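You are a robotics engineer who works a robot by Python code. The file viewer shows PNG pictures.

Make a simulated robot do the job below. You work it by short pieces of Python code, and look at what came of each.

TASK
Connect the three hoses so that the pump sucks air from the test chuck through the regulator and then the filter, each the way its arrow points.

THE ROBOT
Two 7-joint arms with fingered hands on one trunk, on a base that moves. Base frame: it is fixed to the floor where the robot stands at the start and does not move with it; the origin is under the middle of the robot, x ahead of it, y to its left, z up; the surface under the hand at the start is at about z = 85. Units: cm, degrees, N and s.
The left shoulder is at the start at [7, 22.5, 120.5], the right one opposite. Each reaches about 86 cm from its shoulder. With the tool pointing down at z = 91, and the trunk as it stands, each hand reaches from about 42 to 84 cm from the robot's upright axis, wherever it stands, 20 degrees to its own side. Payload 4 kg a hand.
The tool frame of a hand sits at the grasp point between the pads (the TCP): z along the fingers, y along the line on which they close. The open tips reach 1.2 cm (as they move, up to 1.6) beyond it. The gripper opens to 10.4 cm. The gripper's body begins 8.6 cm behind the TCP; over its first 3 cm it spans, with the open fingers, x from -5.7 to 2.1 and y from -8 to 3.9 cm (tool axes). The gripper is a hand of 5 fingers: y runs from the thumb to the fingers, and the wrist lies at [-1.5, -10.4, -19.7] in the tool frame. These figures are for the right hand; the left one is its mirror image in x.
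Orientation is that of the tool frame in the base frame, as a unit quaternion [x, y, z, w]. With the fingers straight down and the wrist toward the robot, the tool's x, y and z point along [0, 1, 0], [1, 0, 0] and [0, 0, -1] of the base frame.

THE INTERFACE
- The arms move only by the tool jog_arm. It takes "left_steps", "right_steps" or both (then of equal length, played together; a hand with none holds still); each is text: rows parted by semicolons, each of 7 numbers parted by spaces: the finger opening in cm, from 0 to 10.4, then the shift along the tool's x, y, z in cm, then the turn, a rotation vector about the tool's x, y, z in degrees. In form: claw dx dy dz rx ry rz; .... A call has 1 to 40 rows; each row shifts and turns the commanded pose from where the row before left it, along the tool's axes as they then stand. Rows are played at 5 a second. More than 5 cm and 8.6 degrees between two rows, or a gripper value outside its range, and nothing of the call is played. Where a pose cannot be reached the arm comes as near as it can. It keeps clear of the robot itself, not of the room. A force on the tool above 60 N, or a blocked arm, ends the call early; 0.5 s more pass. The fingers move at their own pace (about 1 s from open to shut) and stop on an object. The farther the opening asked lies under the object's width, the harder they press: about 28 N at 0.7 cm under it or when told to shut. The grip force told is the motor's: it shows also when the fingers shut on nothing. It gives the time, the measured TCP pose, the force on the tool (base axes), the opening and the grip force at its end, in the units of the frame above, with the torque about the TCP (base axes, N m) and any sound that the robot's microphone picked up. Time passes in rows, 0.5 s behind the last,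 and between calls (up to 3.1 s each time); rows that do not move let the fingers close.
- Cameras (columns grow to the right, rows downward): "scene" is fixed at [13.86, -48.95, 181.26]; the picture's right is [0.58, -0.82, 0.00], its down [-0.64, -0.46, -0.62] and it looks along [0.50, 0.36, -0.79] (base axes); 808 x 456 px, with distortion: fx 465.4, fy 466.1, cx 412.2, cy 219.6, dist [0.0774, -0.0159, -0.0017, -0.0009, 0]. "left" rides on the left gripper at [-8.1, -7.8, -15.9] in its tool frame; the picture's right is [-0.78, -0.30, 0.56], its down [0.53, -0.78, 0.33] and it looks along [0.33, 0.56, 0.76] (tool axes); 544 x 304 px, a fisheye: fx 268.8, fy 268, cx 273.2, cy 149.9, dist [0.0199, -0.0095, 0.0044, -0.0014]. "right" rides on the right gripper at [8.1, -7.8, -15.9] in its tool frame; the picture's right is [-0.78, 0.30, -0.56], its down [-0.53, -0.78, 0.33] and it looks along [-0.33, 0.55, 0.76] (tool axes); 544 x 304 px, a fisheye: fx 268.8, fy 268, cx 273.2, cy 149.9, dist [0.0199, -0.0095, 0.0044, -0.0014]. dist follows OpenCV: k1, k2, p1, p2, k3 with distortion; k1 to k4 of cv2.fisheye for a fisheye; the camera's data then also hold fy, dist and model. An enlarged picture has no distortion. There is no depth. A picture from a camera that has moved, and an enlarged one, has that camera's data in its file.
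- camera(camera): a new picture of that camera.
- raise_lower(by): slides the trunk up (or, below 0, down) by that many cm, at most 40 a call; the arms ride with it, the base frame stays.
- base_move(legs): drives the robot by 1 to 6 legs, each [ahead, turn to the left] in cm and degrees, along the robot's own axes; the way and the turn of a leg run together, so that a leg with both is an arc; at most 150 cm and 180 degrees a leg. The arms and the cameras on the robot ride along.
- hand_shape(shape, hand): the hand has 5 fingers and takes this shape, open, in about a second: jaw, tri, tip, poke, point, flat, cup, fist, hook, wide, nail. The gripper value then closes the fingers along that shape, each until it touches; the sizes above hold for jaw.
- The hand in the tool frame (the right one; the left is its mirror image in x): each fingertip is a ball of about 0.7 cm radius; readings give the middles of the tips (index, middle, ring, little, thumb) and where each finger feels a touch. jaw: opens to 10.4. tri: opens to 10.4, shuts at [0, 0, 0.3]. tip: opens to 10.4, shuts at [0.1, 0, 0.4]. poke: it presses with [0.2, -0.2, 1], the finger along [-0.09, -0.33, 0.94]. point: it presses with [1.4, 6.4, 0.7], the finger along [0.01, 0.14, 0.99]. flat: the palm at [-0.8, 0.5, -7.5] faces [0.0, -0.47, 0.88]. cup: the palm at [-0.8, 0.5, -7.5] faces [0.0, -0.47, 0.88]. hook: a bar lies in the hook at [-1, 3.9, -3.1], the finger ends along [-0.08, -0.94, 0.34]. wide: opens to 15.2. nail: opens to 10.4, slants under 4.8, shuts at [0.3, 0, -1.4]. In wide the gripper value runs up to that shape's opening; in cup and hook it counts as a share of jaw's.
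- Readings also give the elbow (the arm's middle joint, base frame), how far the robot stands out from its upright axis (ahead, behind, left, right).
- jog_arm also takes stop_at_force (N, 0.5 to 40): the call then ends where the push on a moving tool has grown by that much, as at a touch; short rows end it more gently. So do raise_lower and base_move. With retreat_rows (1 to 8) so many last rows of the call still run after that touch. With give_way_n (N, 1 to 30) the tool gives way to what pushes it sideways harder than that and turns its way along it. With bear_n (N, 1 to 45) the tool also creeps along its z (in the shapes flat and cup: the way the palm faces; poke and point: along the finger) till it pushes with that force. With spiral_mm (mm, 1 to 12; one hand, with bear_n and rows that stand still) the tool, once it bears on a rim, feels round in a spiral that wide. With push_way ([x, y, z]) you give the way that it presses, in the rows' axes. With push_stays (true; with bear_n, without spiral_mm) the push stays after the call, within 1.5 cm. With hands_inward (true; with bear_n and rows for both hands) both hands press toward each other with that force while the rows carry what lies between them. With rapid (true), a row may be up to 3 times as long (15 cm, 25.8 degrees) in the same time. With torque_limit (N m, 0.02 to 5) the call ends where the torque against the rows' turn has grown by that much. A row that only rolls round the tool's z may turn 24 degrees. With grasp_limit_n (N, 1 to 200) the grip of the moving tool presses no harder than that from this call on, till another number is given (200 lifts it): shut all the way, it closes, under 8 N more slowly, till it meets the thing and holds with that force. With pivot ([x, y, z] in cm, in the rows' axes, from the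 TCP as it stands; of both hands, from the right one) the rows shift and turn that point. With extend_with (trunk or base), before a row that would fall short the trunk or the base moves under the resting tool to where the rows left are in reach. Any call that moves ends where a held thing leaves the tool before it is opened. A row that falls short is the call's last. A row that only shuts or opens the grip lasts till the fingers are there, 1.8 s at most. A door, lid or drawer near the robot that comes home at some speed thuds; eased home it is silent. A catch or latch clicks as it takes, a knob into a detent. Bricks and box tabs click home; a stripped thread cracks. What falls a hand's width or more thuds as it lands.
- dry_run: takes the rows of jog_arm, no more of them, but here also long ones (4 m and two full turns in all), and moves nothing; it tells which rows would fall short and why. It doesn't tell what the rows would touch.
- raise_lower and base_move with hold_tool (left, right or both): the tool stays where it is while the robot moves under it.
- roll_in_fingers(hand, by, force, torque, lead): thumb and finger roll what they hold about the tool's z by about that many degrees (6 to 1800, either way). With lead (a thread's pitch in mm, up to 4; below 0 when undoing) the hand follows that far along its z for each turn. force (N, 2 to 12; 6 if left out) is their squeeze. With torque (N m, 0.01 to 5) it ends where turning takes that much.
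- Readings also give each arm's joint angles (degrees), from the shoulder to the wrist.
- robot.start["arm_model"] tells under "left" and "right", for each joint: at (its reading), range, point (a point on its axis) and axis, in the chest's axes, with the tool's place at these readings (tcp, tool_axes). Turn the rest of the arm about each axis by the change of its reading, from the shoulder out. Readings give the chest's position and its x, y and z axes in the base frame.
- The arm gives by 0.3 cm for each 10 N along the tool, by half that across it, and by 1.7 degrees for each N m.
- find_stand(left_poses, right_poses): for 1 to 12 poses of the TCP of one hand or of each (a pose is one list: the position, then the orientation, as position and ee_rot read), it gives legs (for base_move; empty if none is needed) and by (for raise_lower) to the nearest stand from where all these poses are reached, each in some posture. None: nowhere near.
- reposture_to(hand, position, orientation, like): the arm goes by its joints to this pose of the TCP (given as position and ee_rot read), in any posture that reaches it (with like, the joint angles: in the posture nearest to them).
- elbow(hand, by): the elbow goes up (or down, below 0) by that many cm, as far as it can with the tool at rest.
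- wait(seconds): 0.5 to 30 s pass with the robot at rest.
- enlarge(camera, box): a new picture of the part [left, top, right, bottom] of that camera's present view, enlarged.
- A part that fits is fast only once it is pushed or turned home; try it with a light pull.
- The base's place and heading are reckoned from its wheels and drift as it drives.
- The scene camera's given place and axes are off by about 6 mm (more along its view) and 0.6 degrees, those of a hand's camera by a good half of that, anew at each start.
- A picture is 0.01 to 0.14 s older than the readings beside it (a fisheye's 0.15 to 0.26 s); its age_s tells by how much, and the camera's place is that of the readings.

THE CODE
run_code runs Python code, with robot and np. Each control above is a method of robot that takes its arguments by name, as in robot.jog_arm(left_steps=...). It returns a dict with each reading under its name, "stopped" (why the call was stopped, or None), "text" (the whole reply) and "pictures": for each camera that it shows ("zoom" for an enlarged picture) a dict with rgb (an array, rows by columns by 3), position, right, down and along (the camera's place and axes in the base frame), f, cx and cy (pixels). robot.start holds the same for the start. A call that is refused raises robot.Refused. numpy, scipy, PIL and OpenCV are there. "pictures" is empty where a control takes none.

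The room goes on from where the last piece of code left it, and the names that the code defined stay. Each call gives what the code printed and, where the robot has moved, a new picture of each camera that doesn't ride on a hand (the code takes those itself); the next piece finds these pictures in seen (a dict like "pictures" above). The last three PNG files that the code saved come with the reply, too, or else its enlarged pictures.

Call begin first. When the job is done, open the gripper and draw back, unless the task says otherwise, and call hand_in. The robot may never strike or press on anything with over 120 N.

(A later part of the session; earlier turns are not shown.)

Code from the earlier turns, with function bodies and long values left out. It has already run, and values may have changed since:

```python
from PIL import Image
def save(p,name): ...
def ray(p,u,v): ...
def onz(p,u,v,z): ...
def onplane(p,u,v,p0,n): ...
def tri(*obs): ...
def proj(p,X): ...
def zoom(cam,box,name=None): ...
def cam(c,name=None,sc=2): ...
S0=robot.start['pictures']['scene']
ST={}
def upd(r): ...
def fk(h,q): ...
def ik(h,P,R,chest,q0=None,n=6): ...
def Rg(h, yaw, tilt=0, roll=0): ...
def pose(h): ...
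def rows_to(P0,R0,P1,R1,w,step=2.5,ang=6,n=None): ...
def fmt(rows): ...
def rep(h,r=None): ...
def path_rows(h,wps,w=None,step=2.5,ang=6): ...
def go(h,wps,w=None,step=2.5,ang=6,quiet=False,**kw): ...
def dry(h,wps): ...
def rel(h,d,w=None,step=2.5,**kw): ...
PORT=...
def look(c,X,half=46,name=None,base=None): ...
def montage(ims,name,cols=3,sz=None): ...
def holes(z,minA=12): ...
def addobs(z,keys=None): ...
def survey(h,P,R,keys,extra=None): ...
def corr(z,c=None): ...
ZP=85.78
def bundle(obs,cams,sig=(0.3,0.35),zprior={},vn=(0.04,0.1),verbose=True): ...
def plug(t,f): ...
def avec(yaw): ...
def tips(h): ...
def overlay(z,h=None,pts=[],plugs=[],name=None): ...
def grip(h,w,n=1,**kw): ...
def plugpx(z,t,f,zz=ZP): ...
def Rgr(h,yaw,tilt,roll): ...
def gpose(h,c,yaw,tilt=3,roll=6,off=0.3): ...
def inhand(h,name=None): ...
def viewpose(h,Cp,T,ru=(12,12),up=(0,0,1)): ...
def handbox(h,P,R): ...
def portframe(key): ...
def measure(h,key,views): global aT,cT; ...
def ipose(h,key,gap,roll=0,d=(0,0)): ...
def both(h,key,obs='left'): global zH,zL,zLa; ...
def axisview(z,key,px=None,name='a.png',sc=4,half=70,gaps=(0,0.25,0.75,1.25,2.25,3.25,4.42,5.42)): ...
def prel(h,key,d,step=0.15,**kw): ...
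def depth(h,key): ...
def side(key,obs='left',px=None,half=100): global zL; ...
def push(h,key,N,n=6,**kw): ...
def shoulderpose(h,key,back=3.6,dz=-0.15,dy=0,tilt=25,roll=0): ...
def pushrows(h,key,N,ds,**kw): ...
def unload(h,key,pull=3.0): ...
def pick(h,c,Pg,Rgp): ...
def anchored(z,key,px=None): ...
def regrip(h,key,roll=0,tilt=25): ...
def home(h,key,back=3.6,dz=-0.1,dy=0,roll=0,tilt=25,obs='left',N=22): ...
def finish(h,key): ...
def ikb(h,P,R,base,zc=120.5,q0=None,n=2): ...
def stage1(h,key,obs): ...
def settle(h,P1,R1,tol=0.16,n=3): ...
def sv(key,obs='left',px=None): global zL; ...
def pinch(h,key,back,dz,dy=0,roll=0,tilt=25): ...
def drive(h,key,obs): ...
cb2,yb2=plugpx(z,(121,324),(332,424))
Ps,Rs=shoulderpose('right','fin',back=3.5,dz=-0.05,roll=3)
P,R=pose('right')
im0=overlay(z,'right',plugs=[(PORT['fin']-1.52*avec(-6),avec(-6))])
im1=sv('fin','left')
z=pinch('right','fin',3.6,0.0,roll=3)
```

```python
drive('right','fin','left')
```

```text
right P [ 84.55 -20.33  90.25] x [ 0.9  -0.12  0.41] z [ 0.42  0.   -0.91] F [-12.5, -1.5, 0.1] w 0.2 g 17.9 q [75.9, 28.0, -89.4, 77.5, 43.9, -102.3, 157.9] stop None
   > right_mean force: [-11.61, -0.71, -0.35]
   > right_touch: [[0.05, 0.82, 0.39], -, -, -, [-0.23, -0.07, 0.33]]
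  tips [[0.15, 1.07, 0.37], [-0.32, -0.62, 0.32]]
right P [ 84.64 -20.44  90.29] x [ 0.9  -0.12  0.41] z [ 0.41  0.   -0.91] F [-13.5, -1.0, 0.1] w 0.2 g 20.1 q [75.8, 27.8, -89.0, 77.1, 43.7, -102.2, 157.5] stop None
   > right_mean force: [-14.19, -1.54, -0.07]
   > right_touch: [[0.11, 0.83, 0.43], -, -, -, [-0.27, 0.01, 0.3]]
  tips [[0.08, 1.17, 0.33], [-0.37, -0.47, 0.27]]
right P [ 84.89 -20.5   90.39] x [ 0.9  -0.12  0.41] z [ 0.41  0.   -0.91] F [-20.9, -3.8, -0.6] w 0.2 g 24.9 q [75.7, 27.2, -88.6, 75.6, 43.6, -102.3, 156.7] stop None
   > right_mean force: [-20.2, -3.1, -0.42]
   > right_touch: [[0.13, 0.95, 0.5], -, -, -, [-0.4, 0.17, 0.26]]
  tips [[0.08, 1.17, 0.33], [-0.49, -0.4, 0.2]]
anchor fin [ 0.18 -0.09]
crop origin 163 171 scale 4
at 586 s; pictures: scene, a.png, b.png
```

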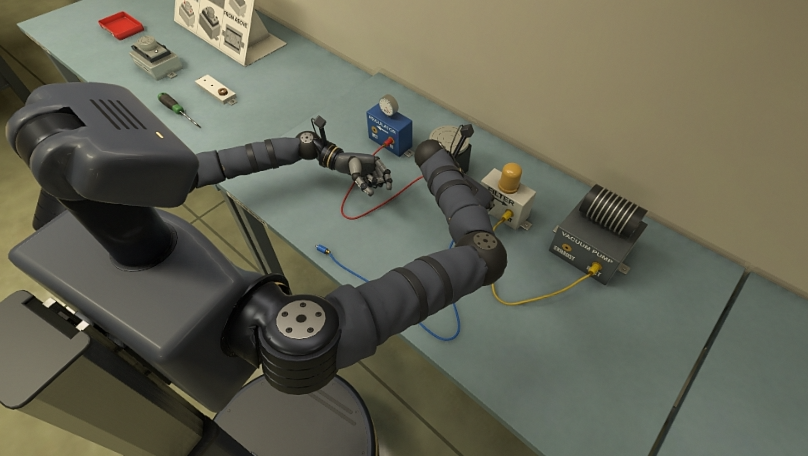

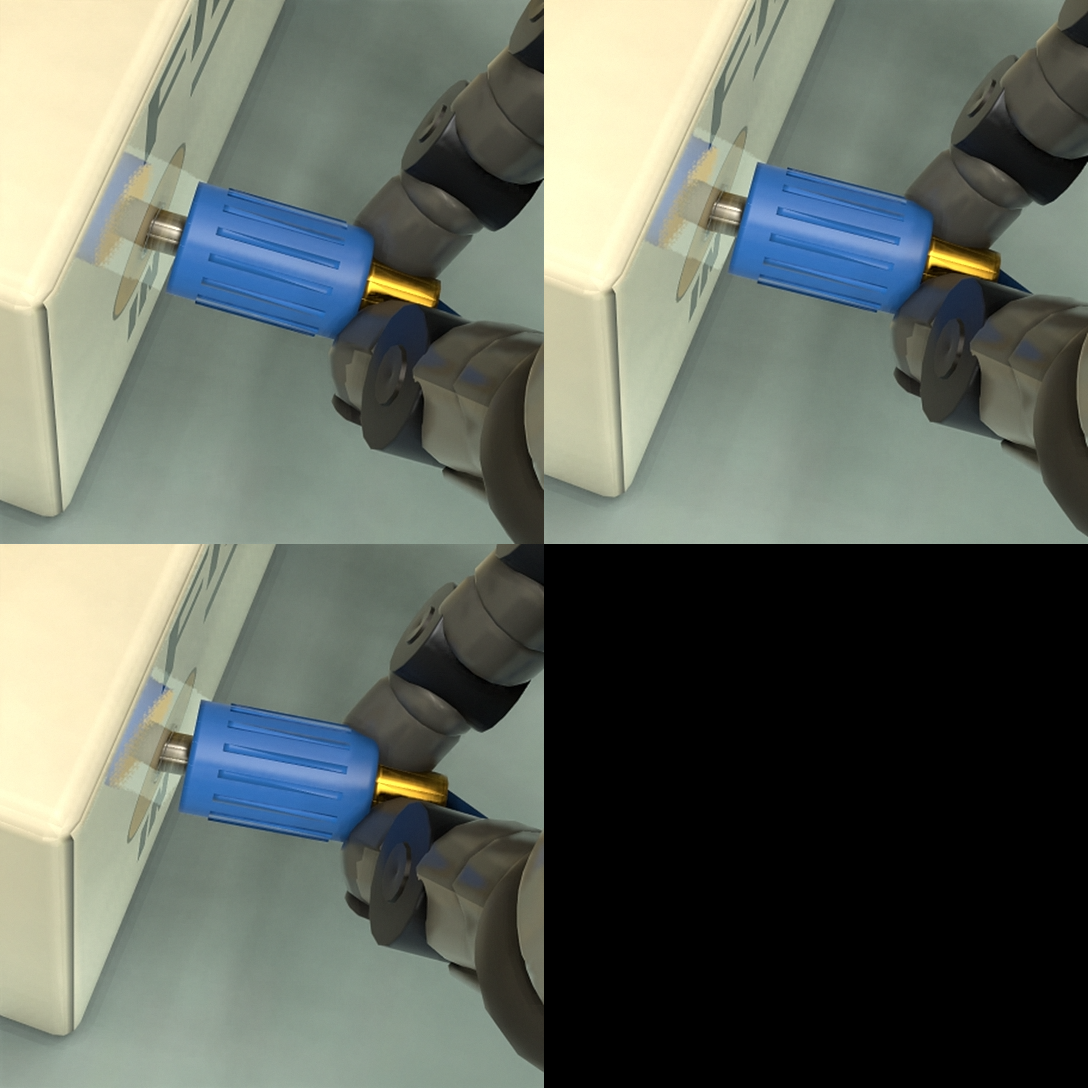

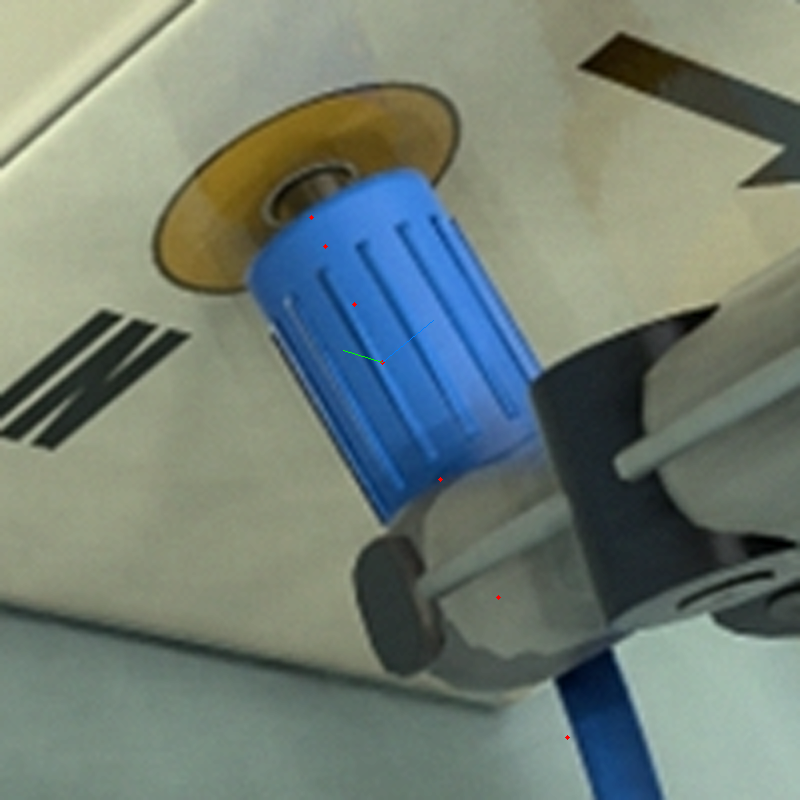

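```python
ims=[]
for i in range(2):
    r=pushrows('right','fin',14,[(0.1,0)]*5+[(0,0)]*3,grasp_limit_n=20); ims.append(look('right',PORT['fin']-2*avec(-6)))
    if 'snap' in r['text']: break
montage(ims,'a.png',2); Image.fromarray(sv('fin','left')).save('b.png')
```

```text
right P [ 85.02 -19.98  90.49] x [ 0.9  -0.12  0.41] z [ 0.41  0.   -0.91] F [-12.9, -3.6, -0.8] w 0.14 g 20.3 q [75.6, 26.7, -88.4, 75.6, 43.3, -102.6, 157.1] stop None
   > right_mean force: [-12.0, -2.91, -0.15]
   > right_touch: [[0.11, 1.0, 0.51], -, -, -, [-0.35, 0.04, 0.3]]
   > heard: snap
  tips [[-0.1, 1.23, 0.52], [-0.33, -0.38, 0.2]]
anchor fin [ 0.18 -0.09]
crop origin 162 169 scale 4
at 588 s; pictures: scene, a.png, b.png
```

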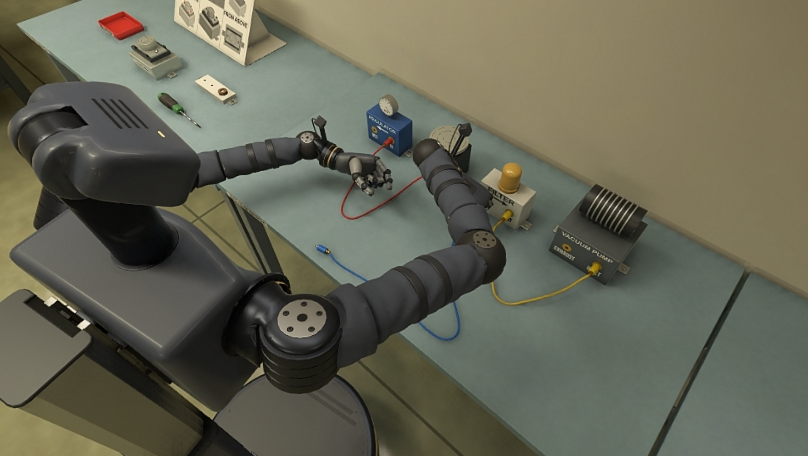

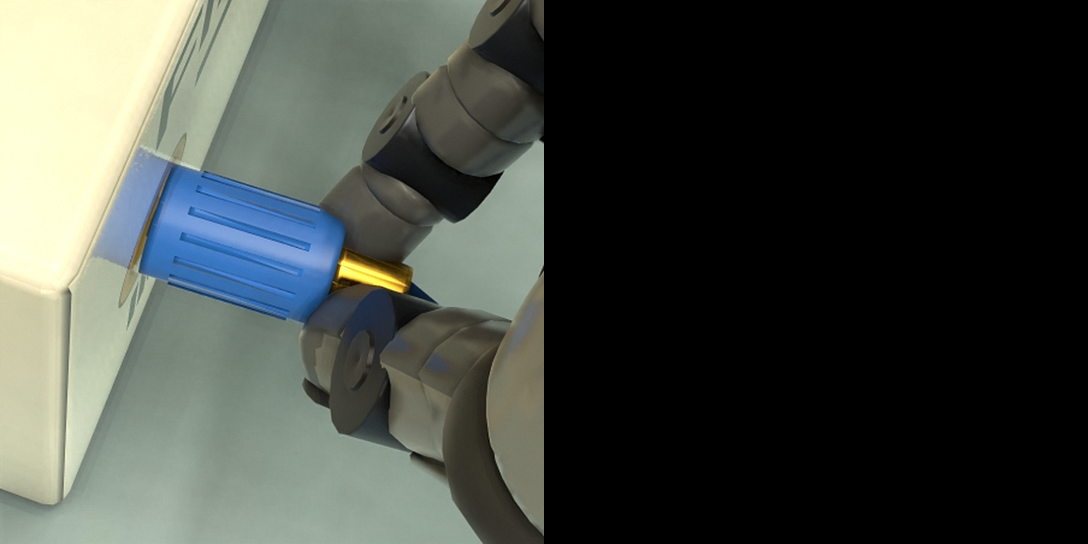

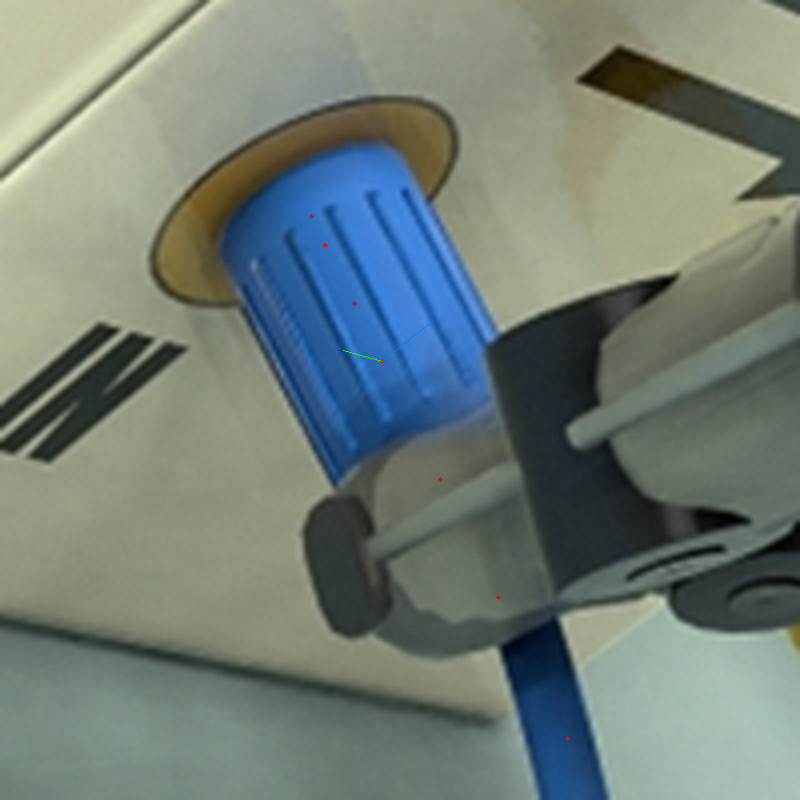

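```python
pushrows('right','fin',16,[(0.1,0)]*2+[(0,0)]*4)
finish('right','fin')
P,R=pose('right')
wp=[(P+[-5,0,5],None),((68,-22,104),Rg('right',90))]
dry('right',wp); go('right',wp)
qR=[70,20,-85,90,45,-105,140]; qL=[95,25,-115,110,-120,95,-20]
for base in [(2,0,0),(8,0,0),(8,0,10),(12,0,10),(12,0,20)]:
  for P in [(60,15),(58,8)]:
    print(base,P)
    print('  R',[(y,)+ikb('right',(*P,86.2),Rgr('right',y,3,0),base,q0=qR,n=1)[::2] for y in (30,15,0,-15)])
    print('  L',[(y,)+ikb('left',(*P,86.2),Rgr('left',y,3,2),base,q0=qL,n=1)[::2] for y in (30,15,0,-15)])
```

```text
right P [ 85.12 -19.91  90.48] x [ 0.9  -0.12  0.41] z [ 0.41  0.   -0.91] F [-16.1, -3.9, -0.4] w 0.14 g 20.6 q [75.6, 26.3, -88.4, 75.0, 43.3, -102.6, 157.0] stop None
   > right_mean force: [-15.5, -3.97, -0.66]
   > right_touch: [[0.24, 1.05, 0.53], -, -, -, [-0.34, 0.12, 0.29]]
  tips [[-0.03, 1.25, 0.51], [-0.33, -0.38, 0.2]]
  F [-15.49  -5.47  -0.25] g 19.9
  F [-11.57  -3.56   0.34] g 12.0
  F [-5.44 -1.32  0.14] g 11.8
  F [-0.51 -1.74 -1.15] g 12.2
  F [ 1.79 -1.03  0.36] g 12.2
  F [ 3.06 -1.35  0.57] g 12.1
right P [ 84.78 -19.92  90.35] x [ 0.9  -0.12  0.42] z [ 0.42  0.01 -0.91] F [0.5, -0.3, 0.2] w 3.36 g 0.0 q [75.2, 27.7, -88.0, 77.8, 42.8, -102.9, 157.9] stop None
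   > right_mean force: [1.18, -0.09, 0.24]
   tips [[-0.07, 2.31, 0.43], [-0.76, -0.42, -4.65], [-2.51, -0.73, -5.52], [-3.57, -0.83, -6.18], [0.06, -2.46, 0.28]]
right P [ 83.99 -19.76  94.92] x [ 0.9  -0.12  0.42] z [ 0.42  0.01 -0.91] F [-0.8, -1.1, 0.6] w 3.39 g 0.0 q [78.2, 29.3, -85.3, 82.4, 44.5, -108.4, 156.7] stop None
every row is in reach
right fingertips at the last pose, as now bent (base frame): [[70.3, -22.1, 103.6], [67.6, -22.9, 108.7], [67.3, -24.6, 109.5], [67.2, -25.7, 110.2], [65.6, -22.1, 103.7]]
right P [ 68.   -22.1  104.04] x [-0.  1. -0.] z [ 0.  0. -1.] F [0.0, -0.2, 0.2] w 3.39 g 0.1 q [98.8, 68.5, -93.1, 129.7, 61.5, -76.8, 68.7] stop None
(2, 0, 0) (60, 15)
  R [(30, 2.88, 0), (15, 4.88, 0), (0, 6.63, 0), (-15, 8.06, 0)]
  L [(30, 0.0, 12), (15, 0.0, 16), (0, 0.0, 19), (-15, 0.0, 23)]
(2, 0, 0) (58, 8)
  R [(30, 0.0, 9), (15, 0.0, 3), (0, 1.11, 0), (-15, 2.63, 0)]
  L [(30, 0.0, 9), (15, 0.0, 13), (0, 0.0, 17), (-15, 0.0, 21)]
(8, 0, 0) (60, 15)
  R [(30, 1.05, 0), (15, 2.9, 0), (0, 4.45, 0), (-15, 5.64, 0)]
  L [(30, 0.0, 15), (15, 0.0, 18), (0, 0.0, 20), (-15, 0.0, 22)]
(8, 0, 0) (58, 8)
  R [(30, 0.0, 11), (15, 0.0, 7), (0, 0.0, 3), (-15, 0.0, 0)]
  L [(30, 0.0, 14), (15, 0.0, 16), (0, 0.0, 18), (-15, 0.0, 21)]
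(8, 0, 10) (60, 15)
  R [(30, 0.0, 11), (15, 0.0, 6), (0, 0.0, 1), (-15, 0.96, 0)]
  L [(30, 0.0, 12), (15, 0.0, 15), (0, 0.0, 19), (-15, 0.0, 22)]
(8, 0, 10) (58, 8)
  R [(30, 0.0, 14), (15, 0.0, 6), (0, 0.01, 0), (-15, 2.56, 0)]
  L [(30, 0.0, 9), (15, 0.0, 12), (0, 0.0, 14), (-15, 0.0, 17)]
(12, 0, 10) (60, 15)
  R [(30, 0.0, 11), (15, 0.0, 7), (0, 0.0, 1), (-15, 1.16, 0)]
  L [(30, 0.0, 14), (15, 0.0, 17), (0, 0.0, 19), (-15, 0.0, 22)]
(12, 0, 10) (58, 8)
  R [(30, 0.0, 7), (15, 0.0, 0), (0, 2.74, 0), (-15, 5.27, 0)]
  L [(30, 0.0, 12), (15, 0.0, 14), (0, 0.0, 16), (-15, 0.0, 18)]
(12, 0, 20) (60, 15)
  R [(30, 0.0, 8), (15, 0.0, 0), (0, 2.32, 0), (-15, 4.17, 0)]
  L [(30, 0.0, 9), (15, 0.0, 11), (0, 0.0, 14), (-15, 0.0, 17)]
(12, 0, 20) (58, 8)
  R [(30, 0.0, 0), (15, 2.07, 0), (0, 5.5, 0), (-15, 8.29, 0)]
  L [(30, 0.0, 1), (15, 0.0, 3), (0, 0.0, 5), (-15, 0.0, 8)]
at 603 s; pictures: scene, a.png
```

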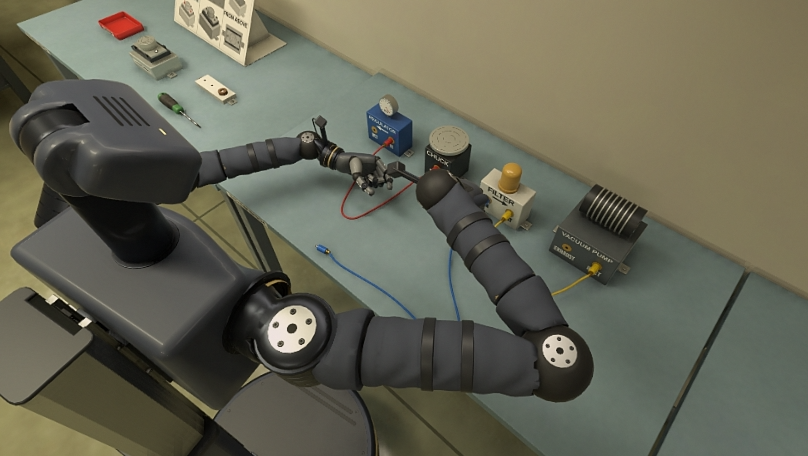

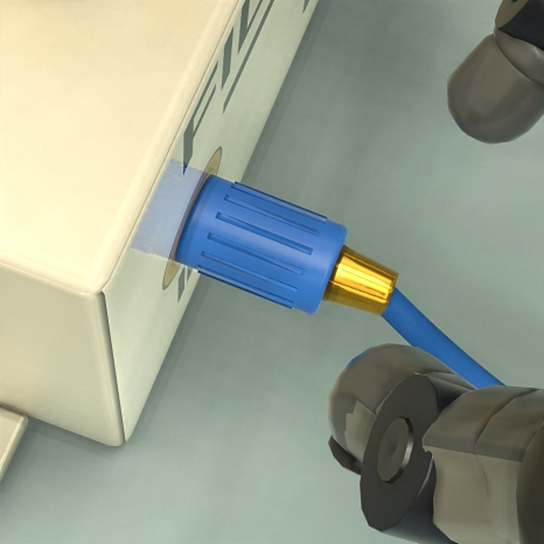

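```python
for u,v in [(343,213),(345,200),(352,187),(360,217),(380,206)]: print('red',onz(S0,u,v,85.2)+0)
P,R=pose('left')
wp=[(P+[-2,5,9],None),((66,38,108),Rg('left',-86))]
dry('left',wp); go('left',wp)
r=upd(robot.base_move(legs=[[-8.5,0],[0,4]])); print(r['stopped'],r['robot x, y, heading']); rep('left'); rep('right')
upd(robot.hand_shape(shape='tri',hand='right')); grip('right',2.6,n=4,grasp_limit_n=200)
Pg,Rgp=gpose('right',cb2,yb2,tilt=3,roll=2,off=0.3)
wp=[((56,0,97),Rgp),(Pg+[0,0,5],Rgp),(Pg+[0,0,2.5],Rgp)]
dry('right',wp); go('right',wp)
upd(robot.wait(seconds=0.5))
p=cam('right','b.png'); z=look('right',cb2,base=p); overlay(z,'right',plugs=[(cb2,avec(yb2))],name='a.png');
```

```text
red [66.48 10.75 85.2 ]
red [70.23 13.25 85.2 ]
red [74.96 14.74 85.2 ]
red [68.03  6.24 85.2 ]
red [74.04  4.25 85.2 ]
every row is in reach
left fingertips at the last pose, as now bent (base frame): [[68.4, 38.2, 107.7], [65.6, 38.9, 112.9], [65.2, 40.5, 113.6], [65.0, 41.7, 114.2], [63.6, 37.9, 107.8]]
left P [ 66.11  38.01 108.06] x [-0.07  1.   -0.  ] z [ 0. -0. -1.] F [0.3, -0.1, -0.6] w 3.34 g 0.0 q [77.2, 76.8, -61.1, 118.0, -109.0, 77.4, -139.4] stop None
None [9.26, -0.73, 8.1]
left P [ 54.56  40.71 108.16] x [-0.14  0.99 -0.  ] z [ 0. -0. -1.] F [0.1, -0.6, -0.1] w 3.34 g 0.1 q [77.2, 76.7, -61.1, 118.1, -108.9, 77.5, -139.4] stop None
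right P [ 60.62 -19.11 104.09] x [-0.07  1.   -0.  ] z [ 0.  0. -1.] F [-0.5, 0.6, -0.1] w 3.39 g 0.2 q [99.0, 68.4, -92.9, 129.5, 61.9, -77.0, 68.5] stop None
right P [ 60.82 -19.16 104.12] x [-0.07  1.    0.  ] z [ 0.  0. -1.] F [0.6, -0.1, 0.2] w 2.62 g 0.1 q [99.0, 68.4, -92.9, 129.5, 61.9, -77.1, 68.6] stop None
   > right_mean force: [-0.03, 0.1, -0.01]
   tips [[0.94, 2.01, 0.34], [-0.9, 2.03, 0.39], [-2.51, -0.73, -5.52], [-3.57, -0.83, -6.18], [-0.06, -2.14, 0.28]]
every row is in reach
right fingertips at the last pose, as now bent (base frame): [[55.5, 6.6, 88.2], [55.7, 4.9, 88.1], [53.0, 2.7, 93.8], [53.0, 1.5, 94.4], [51.5, 5.3, 88.1]]
right P [53.48  5.54 88.54] x [-0.11  0.99  0.05] z [ 0.03  0.06 -1.  ] F [0.6, 0.6, -0.6] w 2.61 g 0.1 q [79.1, 20.5, -104.0, 120.0, 33.9, -88.9, 109.2] stop None
at 617 s; pictures: scene, b.png, a.png
```

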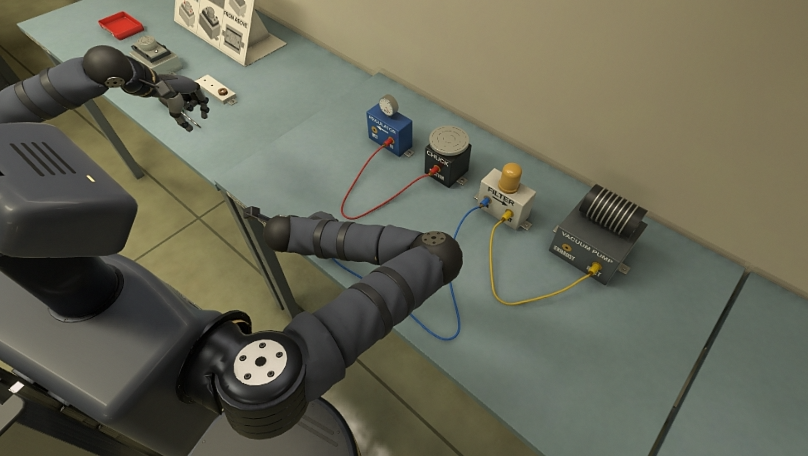

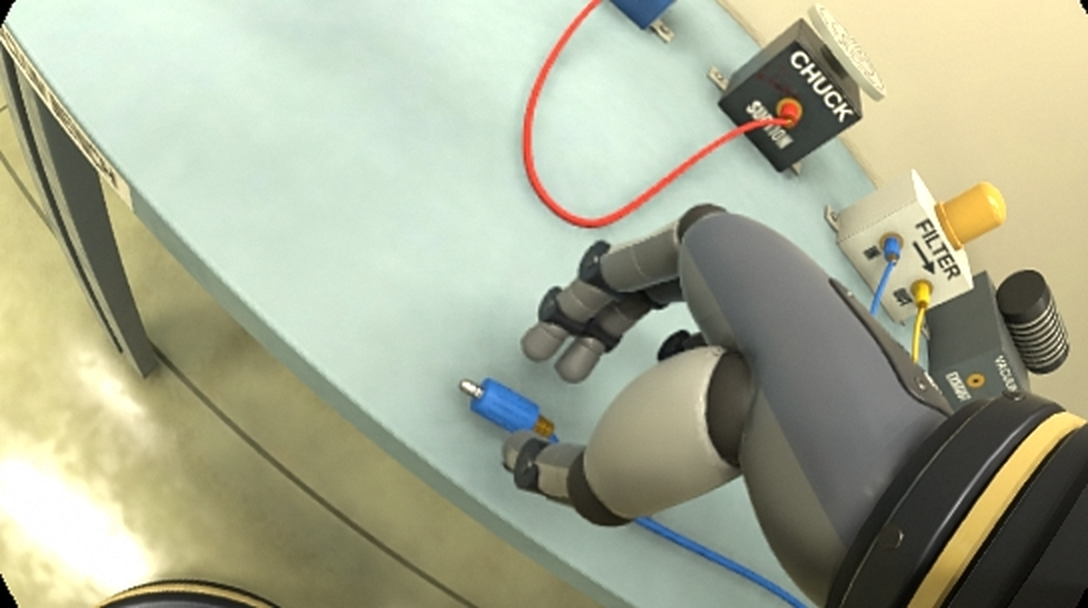

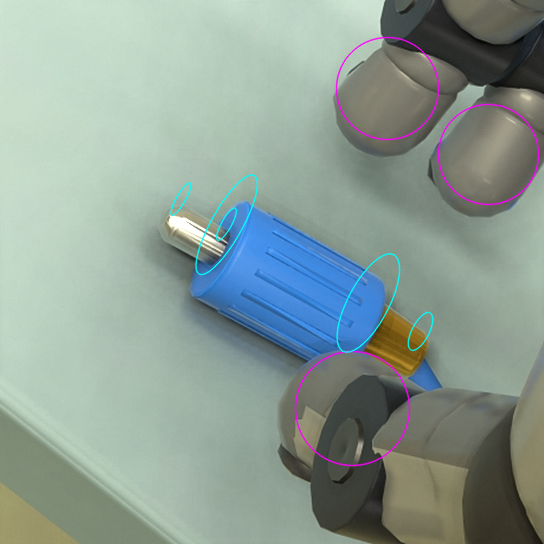

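```python
cb2,yb2=plugpx(z,(178,227),(416,360))
Pg,Rgp=gpose('right',cb2,yb2,tilt=3,roll=2,off=0.3)
cR=np.array([59.5,15,ZP]); yR=20
Pr,Rr=gpose('right',cR,yR,tilt=3,roll=2,off=0.3)
dry('right',[(Pg+[0,0,2],None),(Pr+[0,0,2.2],Rr),(Pr+[0,0,0.3],None),(Pr+[0,0,7],None)])
go('right',[(Pg+[0,0,2.0],Rgp)],quiet=True)
zC=pick('right',cb2,Pg,Rgp)
```

```text
plug [53.38  5.81 85.78] 95.2 len 4.09
every row is in reach
right fingertips at the last pose, as now bent (base frame): [[60.8, 13.4, 92.7], [59.1, 12.8, 92.6], [56.3, 14.9, 98.3], [55.2, 14.6, 99.0], [58.6, 17.0, 92.6]]
right P [53.38  5.47 86.27] x [-0.09  0.99  0.05] z [ 0.03  0.05 -1.  ] F [0.0, 0.2, 0.8] w 2.72 g 0.0 q [77.1, 19.6, -106.5, 118.4, 30.8, -88.2, 111.2] stop stopped in row 8 (right hand): the force on the tool changed by as much as was asked; the commanded pose now lies on the row's line, as far along as the tool got
   > right_touch: [-, -, -, -, [0.38, -2.44, 1.2]]
   > stopped in row 8 (right hand): the force on the tool changed by as much as was asked; the commanded pose now lies on the row's line, as far along as the tool got
right P [53.38  5.49 86.27] x [-0.09  0.99  0.05] z [ 0.03  0.05 -1.  ] F [-0.2, -0.1, 2.9] w 0.98 g 3.0 q [77.0, 19.6, -106.5, 118.3, 30.7, -88.2, 111.2] stop None
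   > right_mean force: [-0.19, -0.72, 3.23]
   > right_touch: [[0.79, 0.57, 0.51], [-0.71, 0.68, 0.57], -, -, [0.19, -1.22, 0.56]]
   tips [[0.88, 1.24, 0.39], [-0.86, 1.07, 0.47], [-2.48, -0.59, -6.02], [-3.74, -0.69, -6.6], [0.04, -1.54, 0.32]]
right P [53.35  5.49 86.22] x [-0.09  0.99  0.05] z [ 0.03  0.05 -1.  ] F [-2.1, 0.4, 2.5] w 1.1 g 7.9 q [77.0, 19.6, -106.5, 118.3, 30.7, -88.2, 111.2] stop None
   > right_mean force: [-0.58, -0.16, 2.54]
   > right_touch: [[0.84, 0.63, 0.51], [-0.63, 0.76, 0.54], -, -, [0.11, -0.98, 0.47]]
   tips [[0.93, 1.07, 0.37], [-0.94, 1.11, 0.44], [-2.53, -0.47, -6.45], [-3.72, -0.52, -6.94], [0.2, -1.41, 0.26]]
right P [53.35  5.51 88.09] x [-0.09  0.99  0.05] z [ 0.03  0.05 -1.  ] F [-0.4, 0.4, 0.9] w 1.1 g 8.7 q [78.4, 20.0, -104.5, 119.9, 33.0, -89.7, 110.2] stop None
   > right_touch: [[0.85, 0.61, 0.48], [-0.58, 0.7, 0.43], -, -, [0.11, -0.83, 0.27]]
[[0.93, 1.07, 0.37], [-0.94, 1.11, 0.44], [-2.53, -0.47, -6.45], [-3.72, -0.52, -6.94], [0.2, -1.41, 0.26]]
at 625 s; pictures: scene, a.png
```

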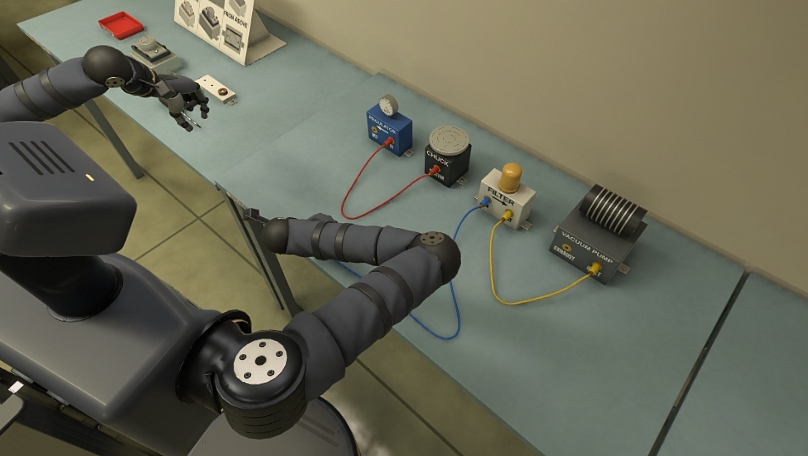

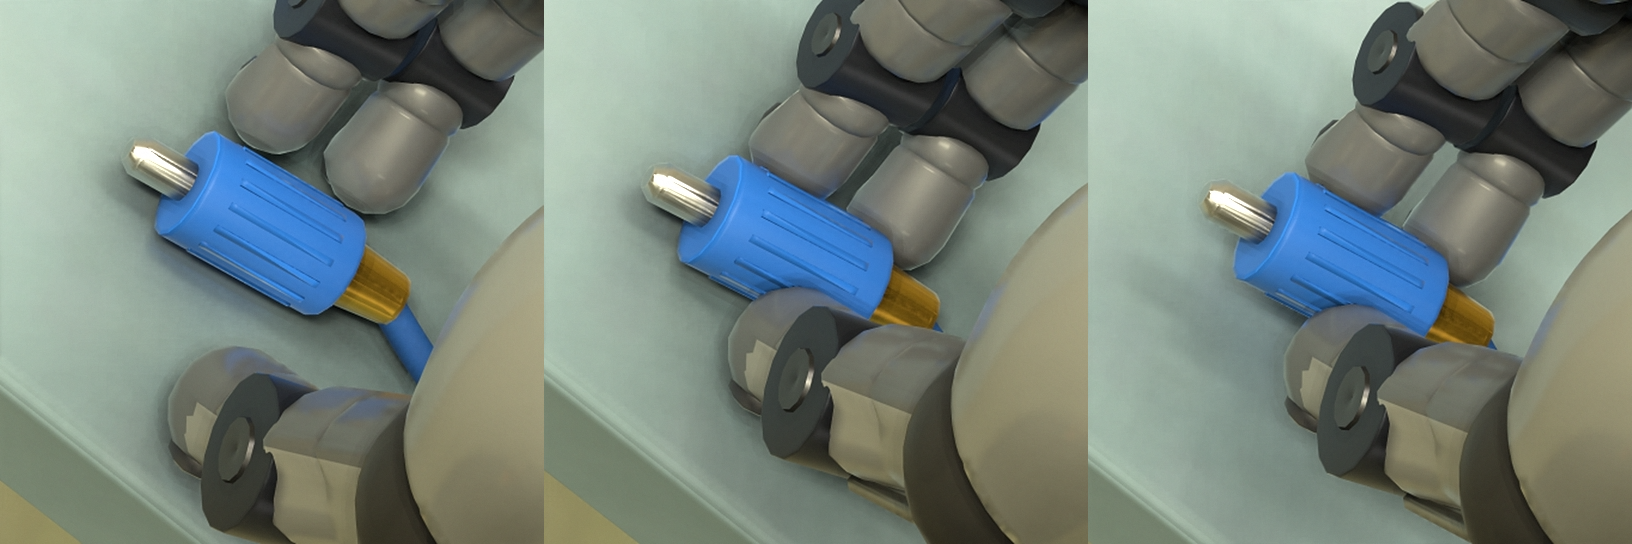

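```python
rel('left',(0,8,0),quiet=True)
P,R=pose('right')
cR=np.array([60.5,15.5,ZP]); yR=15
Pr,Rr=gpose('right',cR,yR,tilt=3,roll=2,off=0.3)
wp=[((55,15,88.3),Rgr('right',45,3,2)),(Pr+[0,0,2.0],Rr)]
dry('right',wp+[(Pr+[0,0,0.2],None),(Pr+[0,0,7],None)])
r=go('right',wp,step=1,ang=4,stop_at_force=8)
if not r['stopped']:
    go('right',[(Pr+[0,0,0.8],Rr)],step=0.4,stop_at_force=2.5,quiet=True)
    go('right',[(Pr+[0,0,-0.1],Rr)],step=0.1,stop_at_force=2)
cam('right','a.png');
```

```text
right hand would fall short: row 6, 7, 8 (row 6: the arm would meet the robot's body; short by 0.6 cm and 3.0 degrees; the last pose is in reach with the trunk moved by -5.0 cm; with extend_with the robot looks for a place from which the rows are in reach)
right fingertips at the last pose, as now bent (base frame): [[61.2, 14.7, 92.7], [59.5, 14.2, 92.7], [57.2, 15.4, 99.5], [56.0, 15.2, 99.8], [59.8, 16.9, 92.7]]
right P [59.37 15.38 88.11] x [0.94 0.32 0.05] z [ 0.06 -0.02 -1.  ] F [0.6, -0.3, 0.2] w 1.12 g 5.3 q [73.9, -20.1, -93.4, 51.2, 55.1, -115.3, 149.3] stop None
   > right_touch: [[0.77, 0.63, 0.48], [-0.51, 0.77, 0.4], -, -, [0.11, -0.76, 0.37]]
   > right hand out of reach, approached as far as the arm can: row 21 (row 21: the arm would meet the robot's body; short by 0.7 cm and 4.0 degrees)
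right P [59.4  15.42 88.07] x [0.94 0.32 0.05] z [ 0.06 -0.02 -1.  ] F [-0.3, 0.2, -0.3] w 1.12 g 5.7 q [73.9, -20.2, -93.4, 51.0, 55.1, -115.1, 149.2] stop None
   > right_touch: [[0.78, 0.6, 0.5], [-0.44, 0.68, 0.42], -, -, [0.12, -0.86, 0.38]]
at 638 s; pictures: scene, a.png
```

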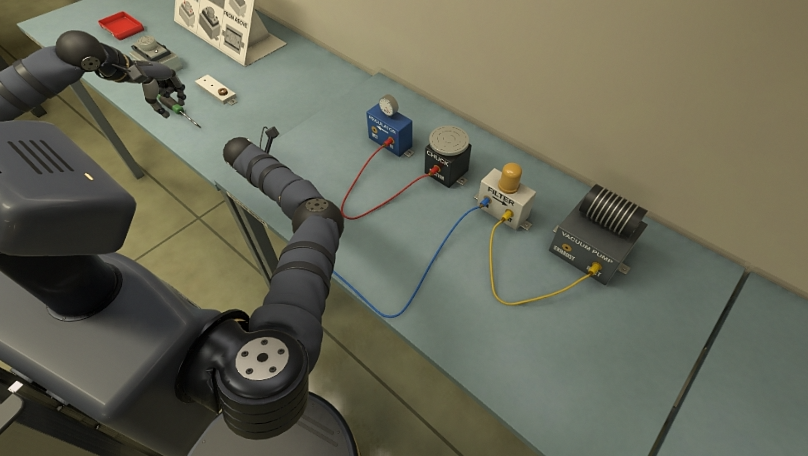

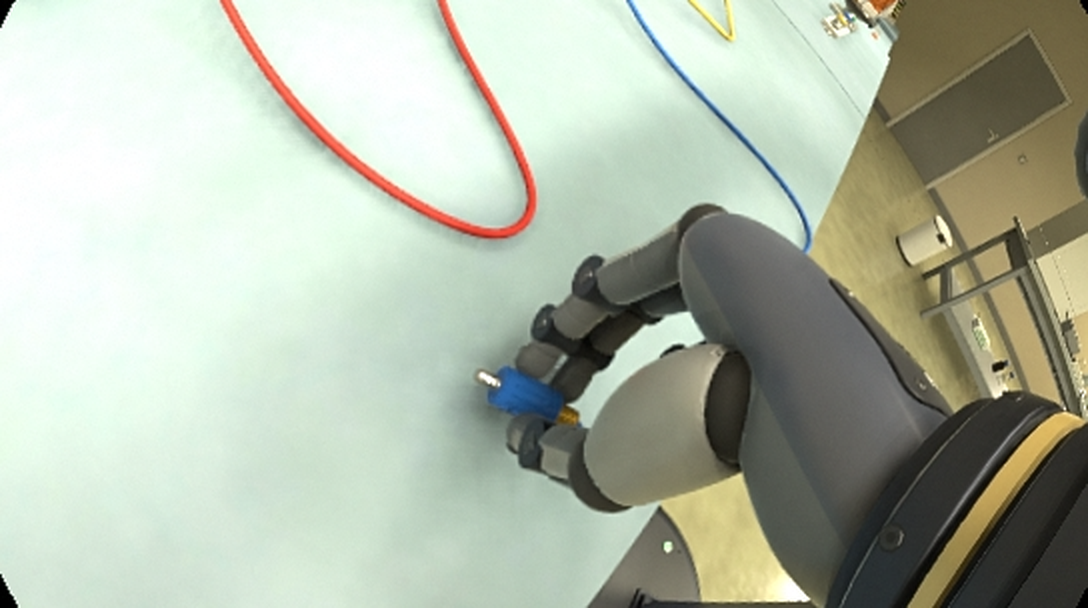

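```python
zoom('scene',[290,220,470,340],'a.png')
print(r['text'][-500:])
qR=[74,-15,-93,55,55,-110,149]
for base in [(15,0,10),(15,0,15),(18,0,15),(18,0,20),(21,0,15)]:
  for P in [(67,21)]:
    print(base,P)
    for y in (40,30,20): print('  R',y,ikb('right',(*P,86.2),Rgr('right',y,3,0),base,q0=qR,n=1),' L',ikb('left',(*P,86.2),Rgr('left',y,3,2),base,q0=qL,n=1))
```

```text
149.3]
right_elbow: [46.78, -5.0, 112.38]
right hand out of reach, approached as far as the arm can: row 21 (row 21: the arm would meet the robot's body; short by 0.7 cm and 4.0 degrees)
right joints allow a turn about the tool's z of: [0.0, -140.0]
trunk travel left (down, up): [-69.8, 24.2]
robot x, y, heading: [9.26, -0.73, 8.1]
stands out: [56.4, 27.0, 61.6, 30.8]
chest position: [9.71, -0.66, 120.42]
chest axes: [[0.9902, 0.1398, -0.0002], [-0.1398, 0.9902, -0.0001], [0.0001, 0.0001, 1.0]]
(15, 0, 10) (67, 21)
  R 40 (0.0, [74, -21, -96, 48, 49, -102, 132], 2)  L (0.0, [88, 2, -119, 59, -82, 103, -5], 12)
  R 30 (0.74, [71, -23, -90, 43, 45, -107, 136], 0)  L (0.0, [90, 4, -120, 65, -87, 101, -9], 14)
  R 20 (1.97, [71, -23, -90, 42, 50, -109, 144], 0)  L (0.0, [91, 5, -121, 71, -92, 98, -14], 17)
(15, 0, 15) (67, 21)
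  R 40 (0.0, [78, -14, -101, 56, 58, -102, 138], 9)  L (0.0, [86, -5, -117, 50, -85, 105, -10], 10)
  R 30 (0.0, [77, -17, -101, 48, 61, -105, 143], 6)  L (0.0, [87, -4, -118, 57, -89, 102, -14], 13)
  R 20 (0.0, [76, -22, -99, 38, 62, -107, 146], 1)  L (0.0, [89, -2, -119, 64, -94, 100, -18], 15)
(18, 0, 15) (67, 21)
  R 40 (0.0, [79, -14, -104, 63, 62, -103, 145], 9)  L (0.0, [89, -1, -119, 62, -82, 102, -2], 13)
  R 30 (0.0, [79, -17, -104, 55, 66, -106, 150], 6)  L (0.0, [90, 0, -120, 68, -86, 101, -7], 14)
  R 20 (0.0, [78, -20, -104, 47, 69, -108, 154], 3)  L (0.0, [91, 1, -120, 74, -91, 99, -12], 16)
(18, 0, 20) (67, 21)
  R 40 (0.0, [83, -7, -108, 69, 68, -102, 150], 13)  L (0.0, [86, -9, -117, 54, -85, 105, -7], 10)
  R 30 (0.0, [83, -10, -109, 63, 73, -104, 156], 11)  L (0.0, [88, -7, -118, 61, -89, 102, -12], 13)
  R 20 (0.0, [82, -13, -109, 56, 78, -106, 161], 9)  L (0.0, [89, -6, -118, 67, -94, 100, -16], 15)
(21, 0, 15) (67, 21)
  R 40 (0.0, [80, -14, -106, 68, 66, -104, 150], 9)  L (0.0, [91, 2, -121, 72, -80, 100, 4], 15)
  R 30 (0.0, [80, -17, -107, 61, 70, -106, 156], 6)  L (0.0, [92, 2, -121, 77, -85, 99, -1], 16)
  R 20 (0.0, [80, -19, -107, 54, 75, -108, 161], 4)  L (0.0, [93, 3, -122, 82, -90, 97, -6], 18)
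at 638 s; pictures: a.png
```

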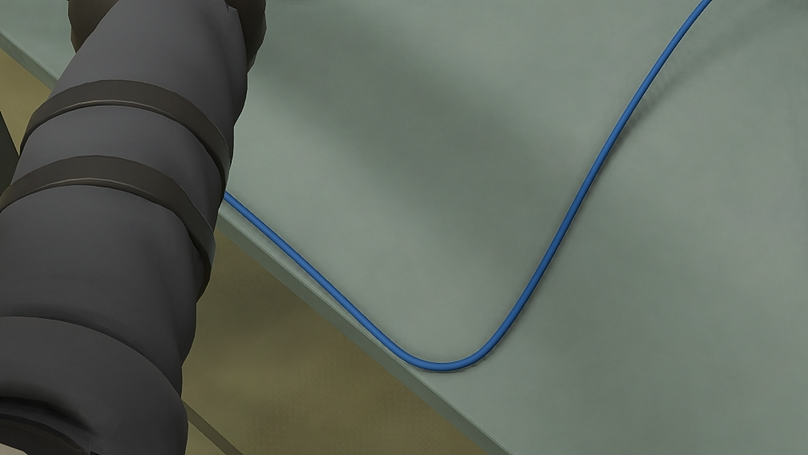

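```python
P,R=pose('right')
r=go('right',[(P+[0.5,0,1.5],Rgr('right',30,3,2))],step=0.5,ang=3)
r=upd(robot.base_move(legs=[[7,12]],hold_tool='right')); print(r['stopped'],r['robot x, y, heading']); rep('right',r); rep('left')
cR=np.array([67,21.5,ZP]); yR=27
Pr,Rr=gpose('right',cR,yR,tilt=3,roll=2,off=0.3)
dry('right',[(Pr+[0,0,3],Rr),(Pr+[0,0,0.1],None),(Pr+[0,0,7],None)])
```

```text
right P [59.99 15.47 89.62] x [0.87 0.5  0.05] z [ 0.06 -0.01 -1.  ] F [0.7, 0.4, 0.8] w 0.96 g 6.0 q [76.3, -16.7, -94.3, 59.4, 53.7, -113.7, 142.6] stop None
   > right_touch: [[0.81, 0.61, 0.49], [-0.47, 0.66, 0.46], -, -, [0.13, -0.71, 0.4]]
None [16.34, 0.93, 20.0]
right P [60.04 15.43 89.58] x [0.86 0.5  0.04] z [ 0.06 -0.01 -1.  ] F [0.2, -0.1, -0.1] w 0.98 g 5.6 q [82.6, 0.8, -102.5, 89.2, 73.4, -115.6, 169.9] stop None
   > right_touch: [[0.87, 0.63, 0.56], [-0.57, 0.73, 0.54], -, -, [0.14, -0.82, 0.37]]
left P [ 50.36  58.66 108.13] x [-0.35  0.94 -0.  ] z [ 0. -0. -1.] F [0.4, -0.1, 0.3] w 3.34 g 0.0 q [74.6, 82.4, -59.8, 107.9, -103.3, 71.2, -153.8] stop None
every row is in reach
right fingertips at the last pose, as now bent (base frame): [[68.0, 20.9, 92.7], [66.3, 20.2, 92.6], [63.7, 20.7, 99.4], [62.7, 20.3, 99.8], [66.1, 22.8, 92.7]]
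at 642 s; pictures: scene
```

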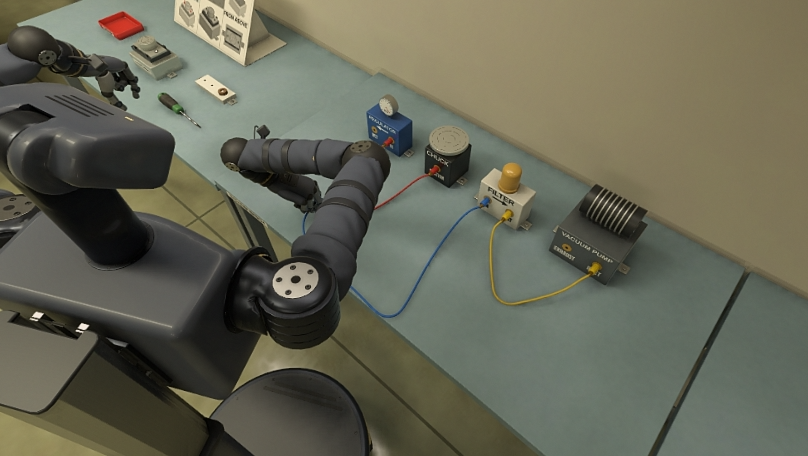

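```python
r=go('right',[(Pr+[0,0,3],Rr)],step=0.8,ang=3)
go('right',[(Pr+[0,0,0.8],Rr)],step=0.4,stop_at_force=2.5)
go('right',[(Pr+[0,0,-0.1],Rr)],step=0.1,stop_at_force=2)
cam('right','a.png');
```

```text
right P [66.73 21.37 89.03] x [0.89 0.46 0.06] z [ 0.06 -0.   -1.  ] F [0.3, -0.2, 0.1] w 0.98 g 5.5 q [80.9, -9.3, -100.9, 61.1, 67.0, -111.6, 153.6] stop None
   > right_touch: [[0.91, 0.6, 0.55], [-0.69, 0.57, 0.51], -, -, [0.13, -0.78, 0.43]]
right P [66.34 21.52 86.82] x [0.89 0.45 0.05] z [ 0.06 -0.01 -1.  ] F [-0.8, -0.4, 0.4] w 0.98 g 5.1 q [77.0, -10.2, -99.1, 58.3, 62.4, -111.6, 152.8] stop None
   > right_touch: [[0.88, 0.62, 0.5], [-0.61, 0.53, 0.45], -, -, [0.16, -0.79, 0.41]]
right P [66.76 21.69 86.2 ] x [0.89 0.45 0.05] z [ 0.07 -0.01 -1.  ] F [-0.6, -0.3, 0.4] w 1.03 g 6.3 q [76.5, -10.4, -99.4, 57.2, 61.9, -110.8, 152.3] stop stopped in row 9 (right hand): the force on the tool changed by as much as was asked; the commanded pose now lies on the row's line, as far along as the tool got
   > right_touch: [[0.76, 0.67, 0.57], [-0.5, 0.66, 0.51], -, -, [0.08, -0.82, 0.36]]
   > stopped in row 9 (right hand): the force on the tool changed by as much as was asked; the commanded pose now lies on the row's line, as far along as the tool got
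at 649 s; pictures: scene, a.png
```

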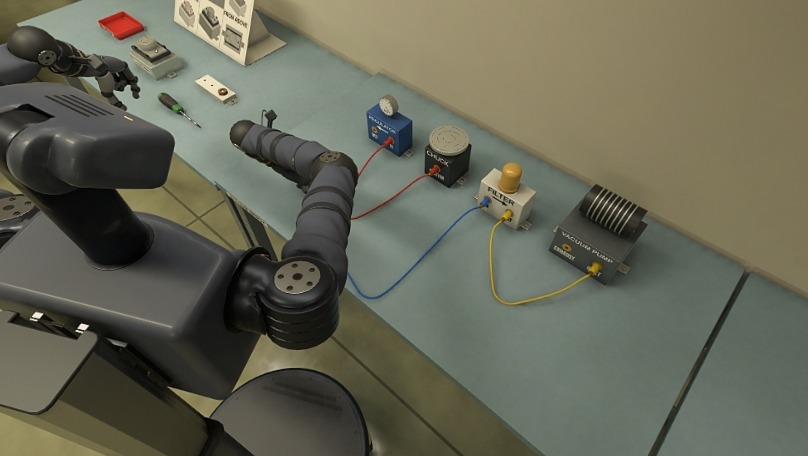

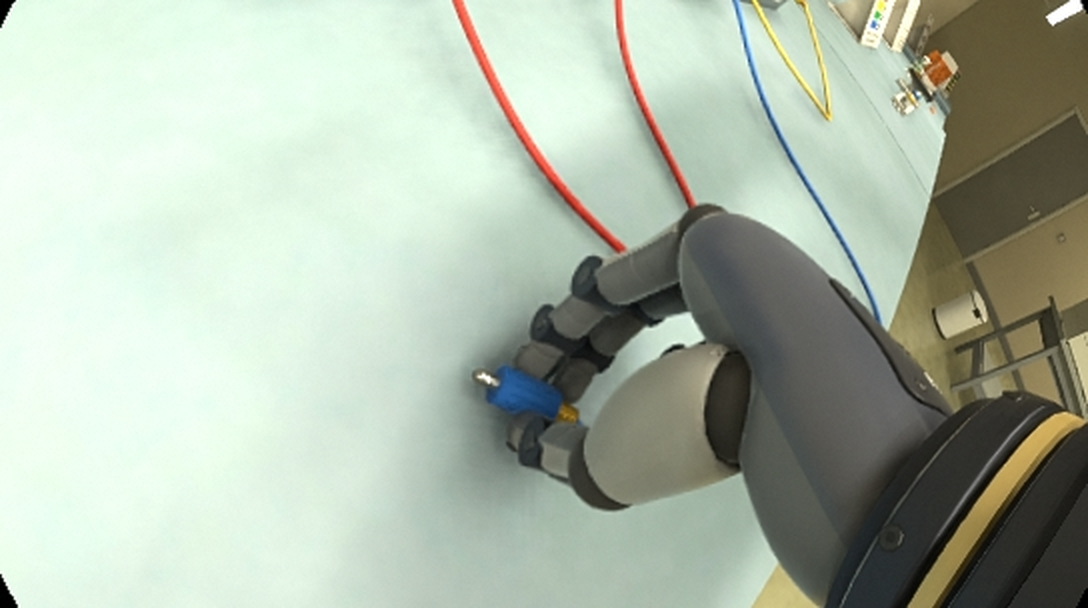

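```python
rel('right',(0,0,0.08),quiet=True)
grip('right',2.6,n=2)
zA=inhand('right')
rel('right',(0,0,4),step=0.8)
upd(robot.wait(seconds=1))
zB=look('right',cR,half=60); montage([zA,zB],'a.png',2)
P,R=pose('right')
wp=[(P+[0,-3,8],Rg('right',50)),((70,-12,105),Rg('right',105))]
dry('right',wp); go('right',wp)
look('scene',(62,12,85),half=100,name='b.png');
```

```text
right P [66.76 21.68 86.42] x [0.89 0.45 0.05] z [ 0.07 -0.01 -1.  ] F [0.3, -1.8, 0.2] w 2.69 g 0.1 q [76.5, -10.4, -99.3, 57.3, 61.9, -110.9, 152.3] stop None
   > right_mean force: [-0.1, 0.01, 0.04]
   tips [[0.92, 2.03, 0.42], [-0.86, 2.01, 0.32], [-2.52, -0.63, -5.68], [-3.51, -0.86, -6.26], [-0.01, -2.14, 0.31]]
right P [66.8  21.6  90.39] x [0.89 0.45 0.05] z [ 0.07 -0.01 -1.  ] F [-0.3, 0.4, 0.4] w 2.69 g 0.0 q [79.8, -9.1, -96.3, 60.9, 63.2, -115.1, 152.3] stop None
every row is in reach
right fingertips at the last pose, as now bent (base frame): [[71.8, -10.6, 104.5], [72.3, -12.3, 104.5], [70.1, -14.6, 110.4], [70.3, -15.7, 111.0], [68.1, -12.6, 104.6]]
right P [ 70.16 -12.01 104.96] x [-0.26  0.96  0.  ] z [-0.  0. -1.] F [0.5, -0.3, -0.1] w 2.69 g 0.1 q [115.6, 78.6, -108.6, 131.0, 66.4, -71.9, 61.1] stop None
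at 657 s; pictures: scene, a.png, b.png
```

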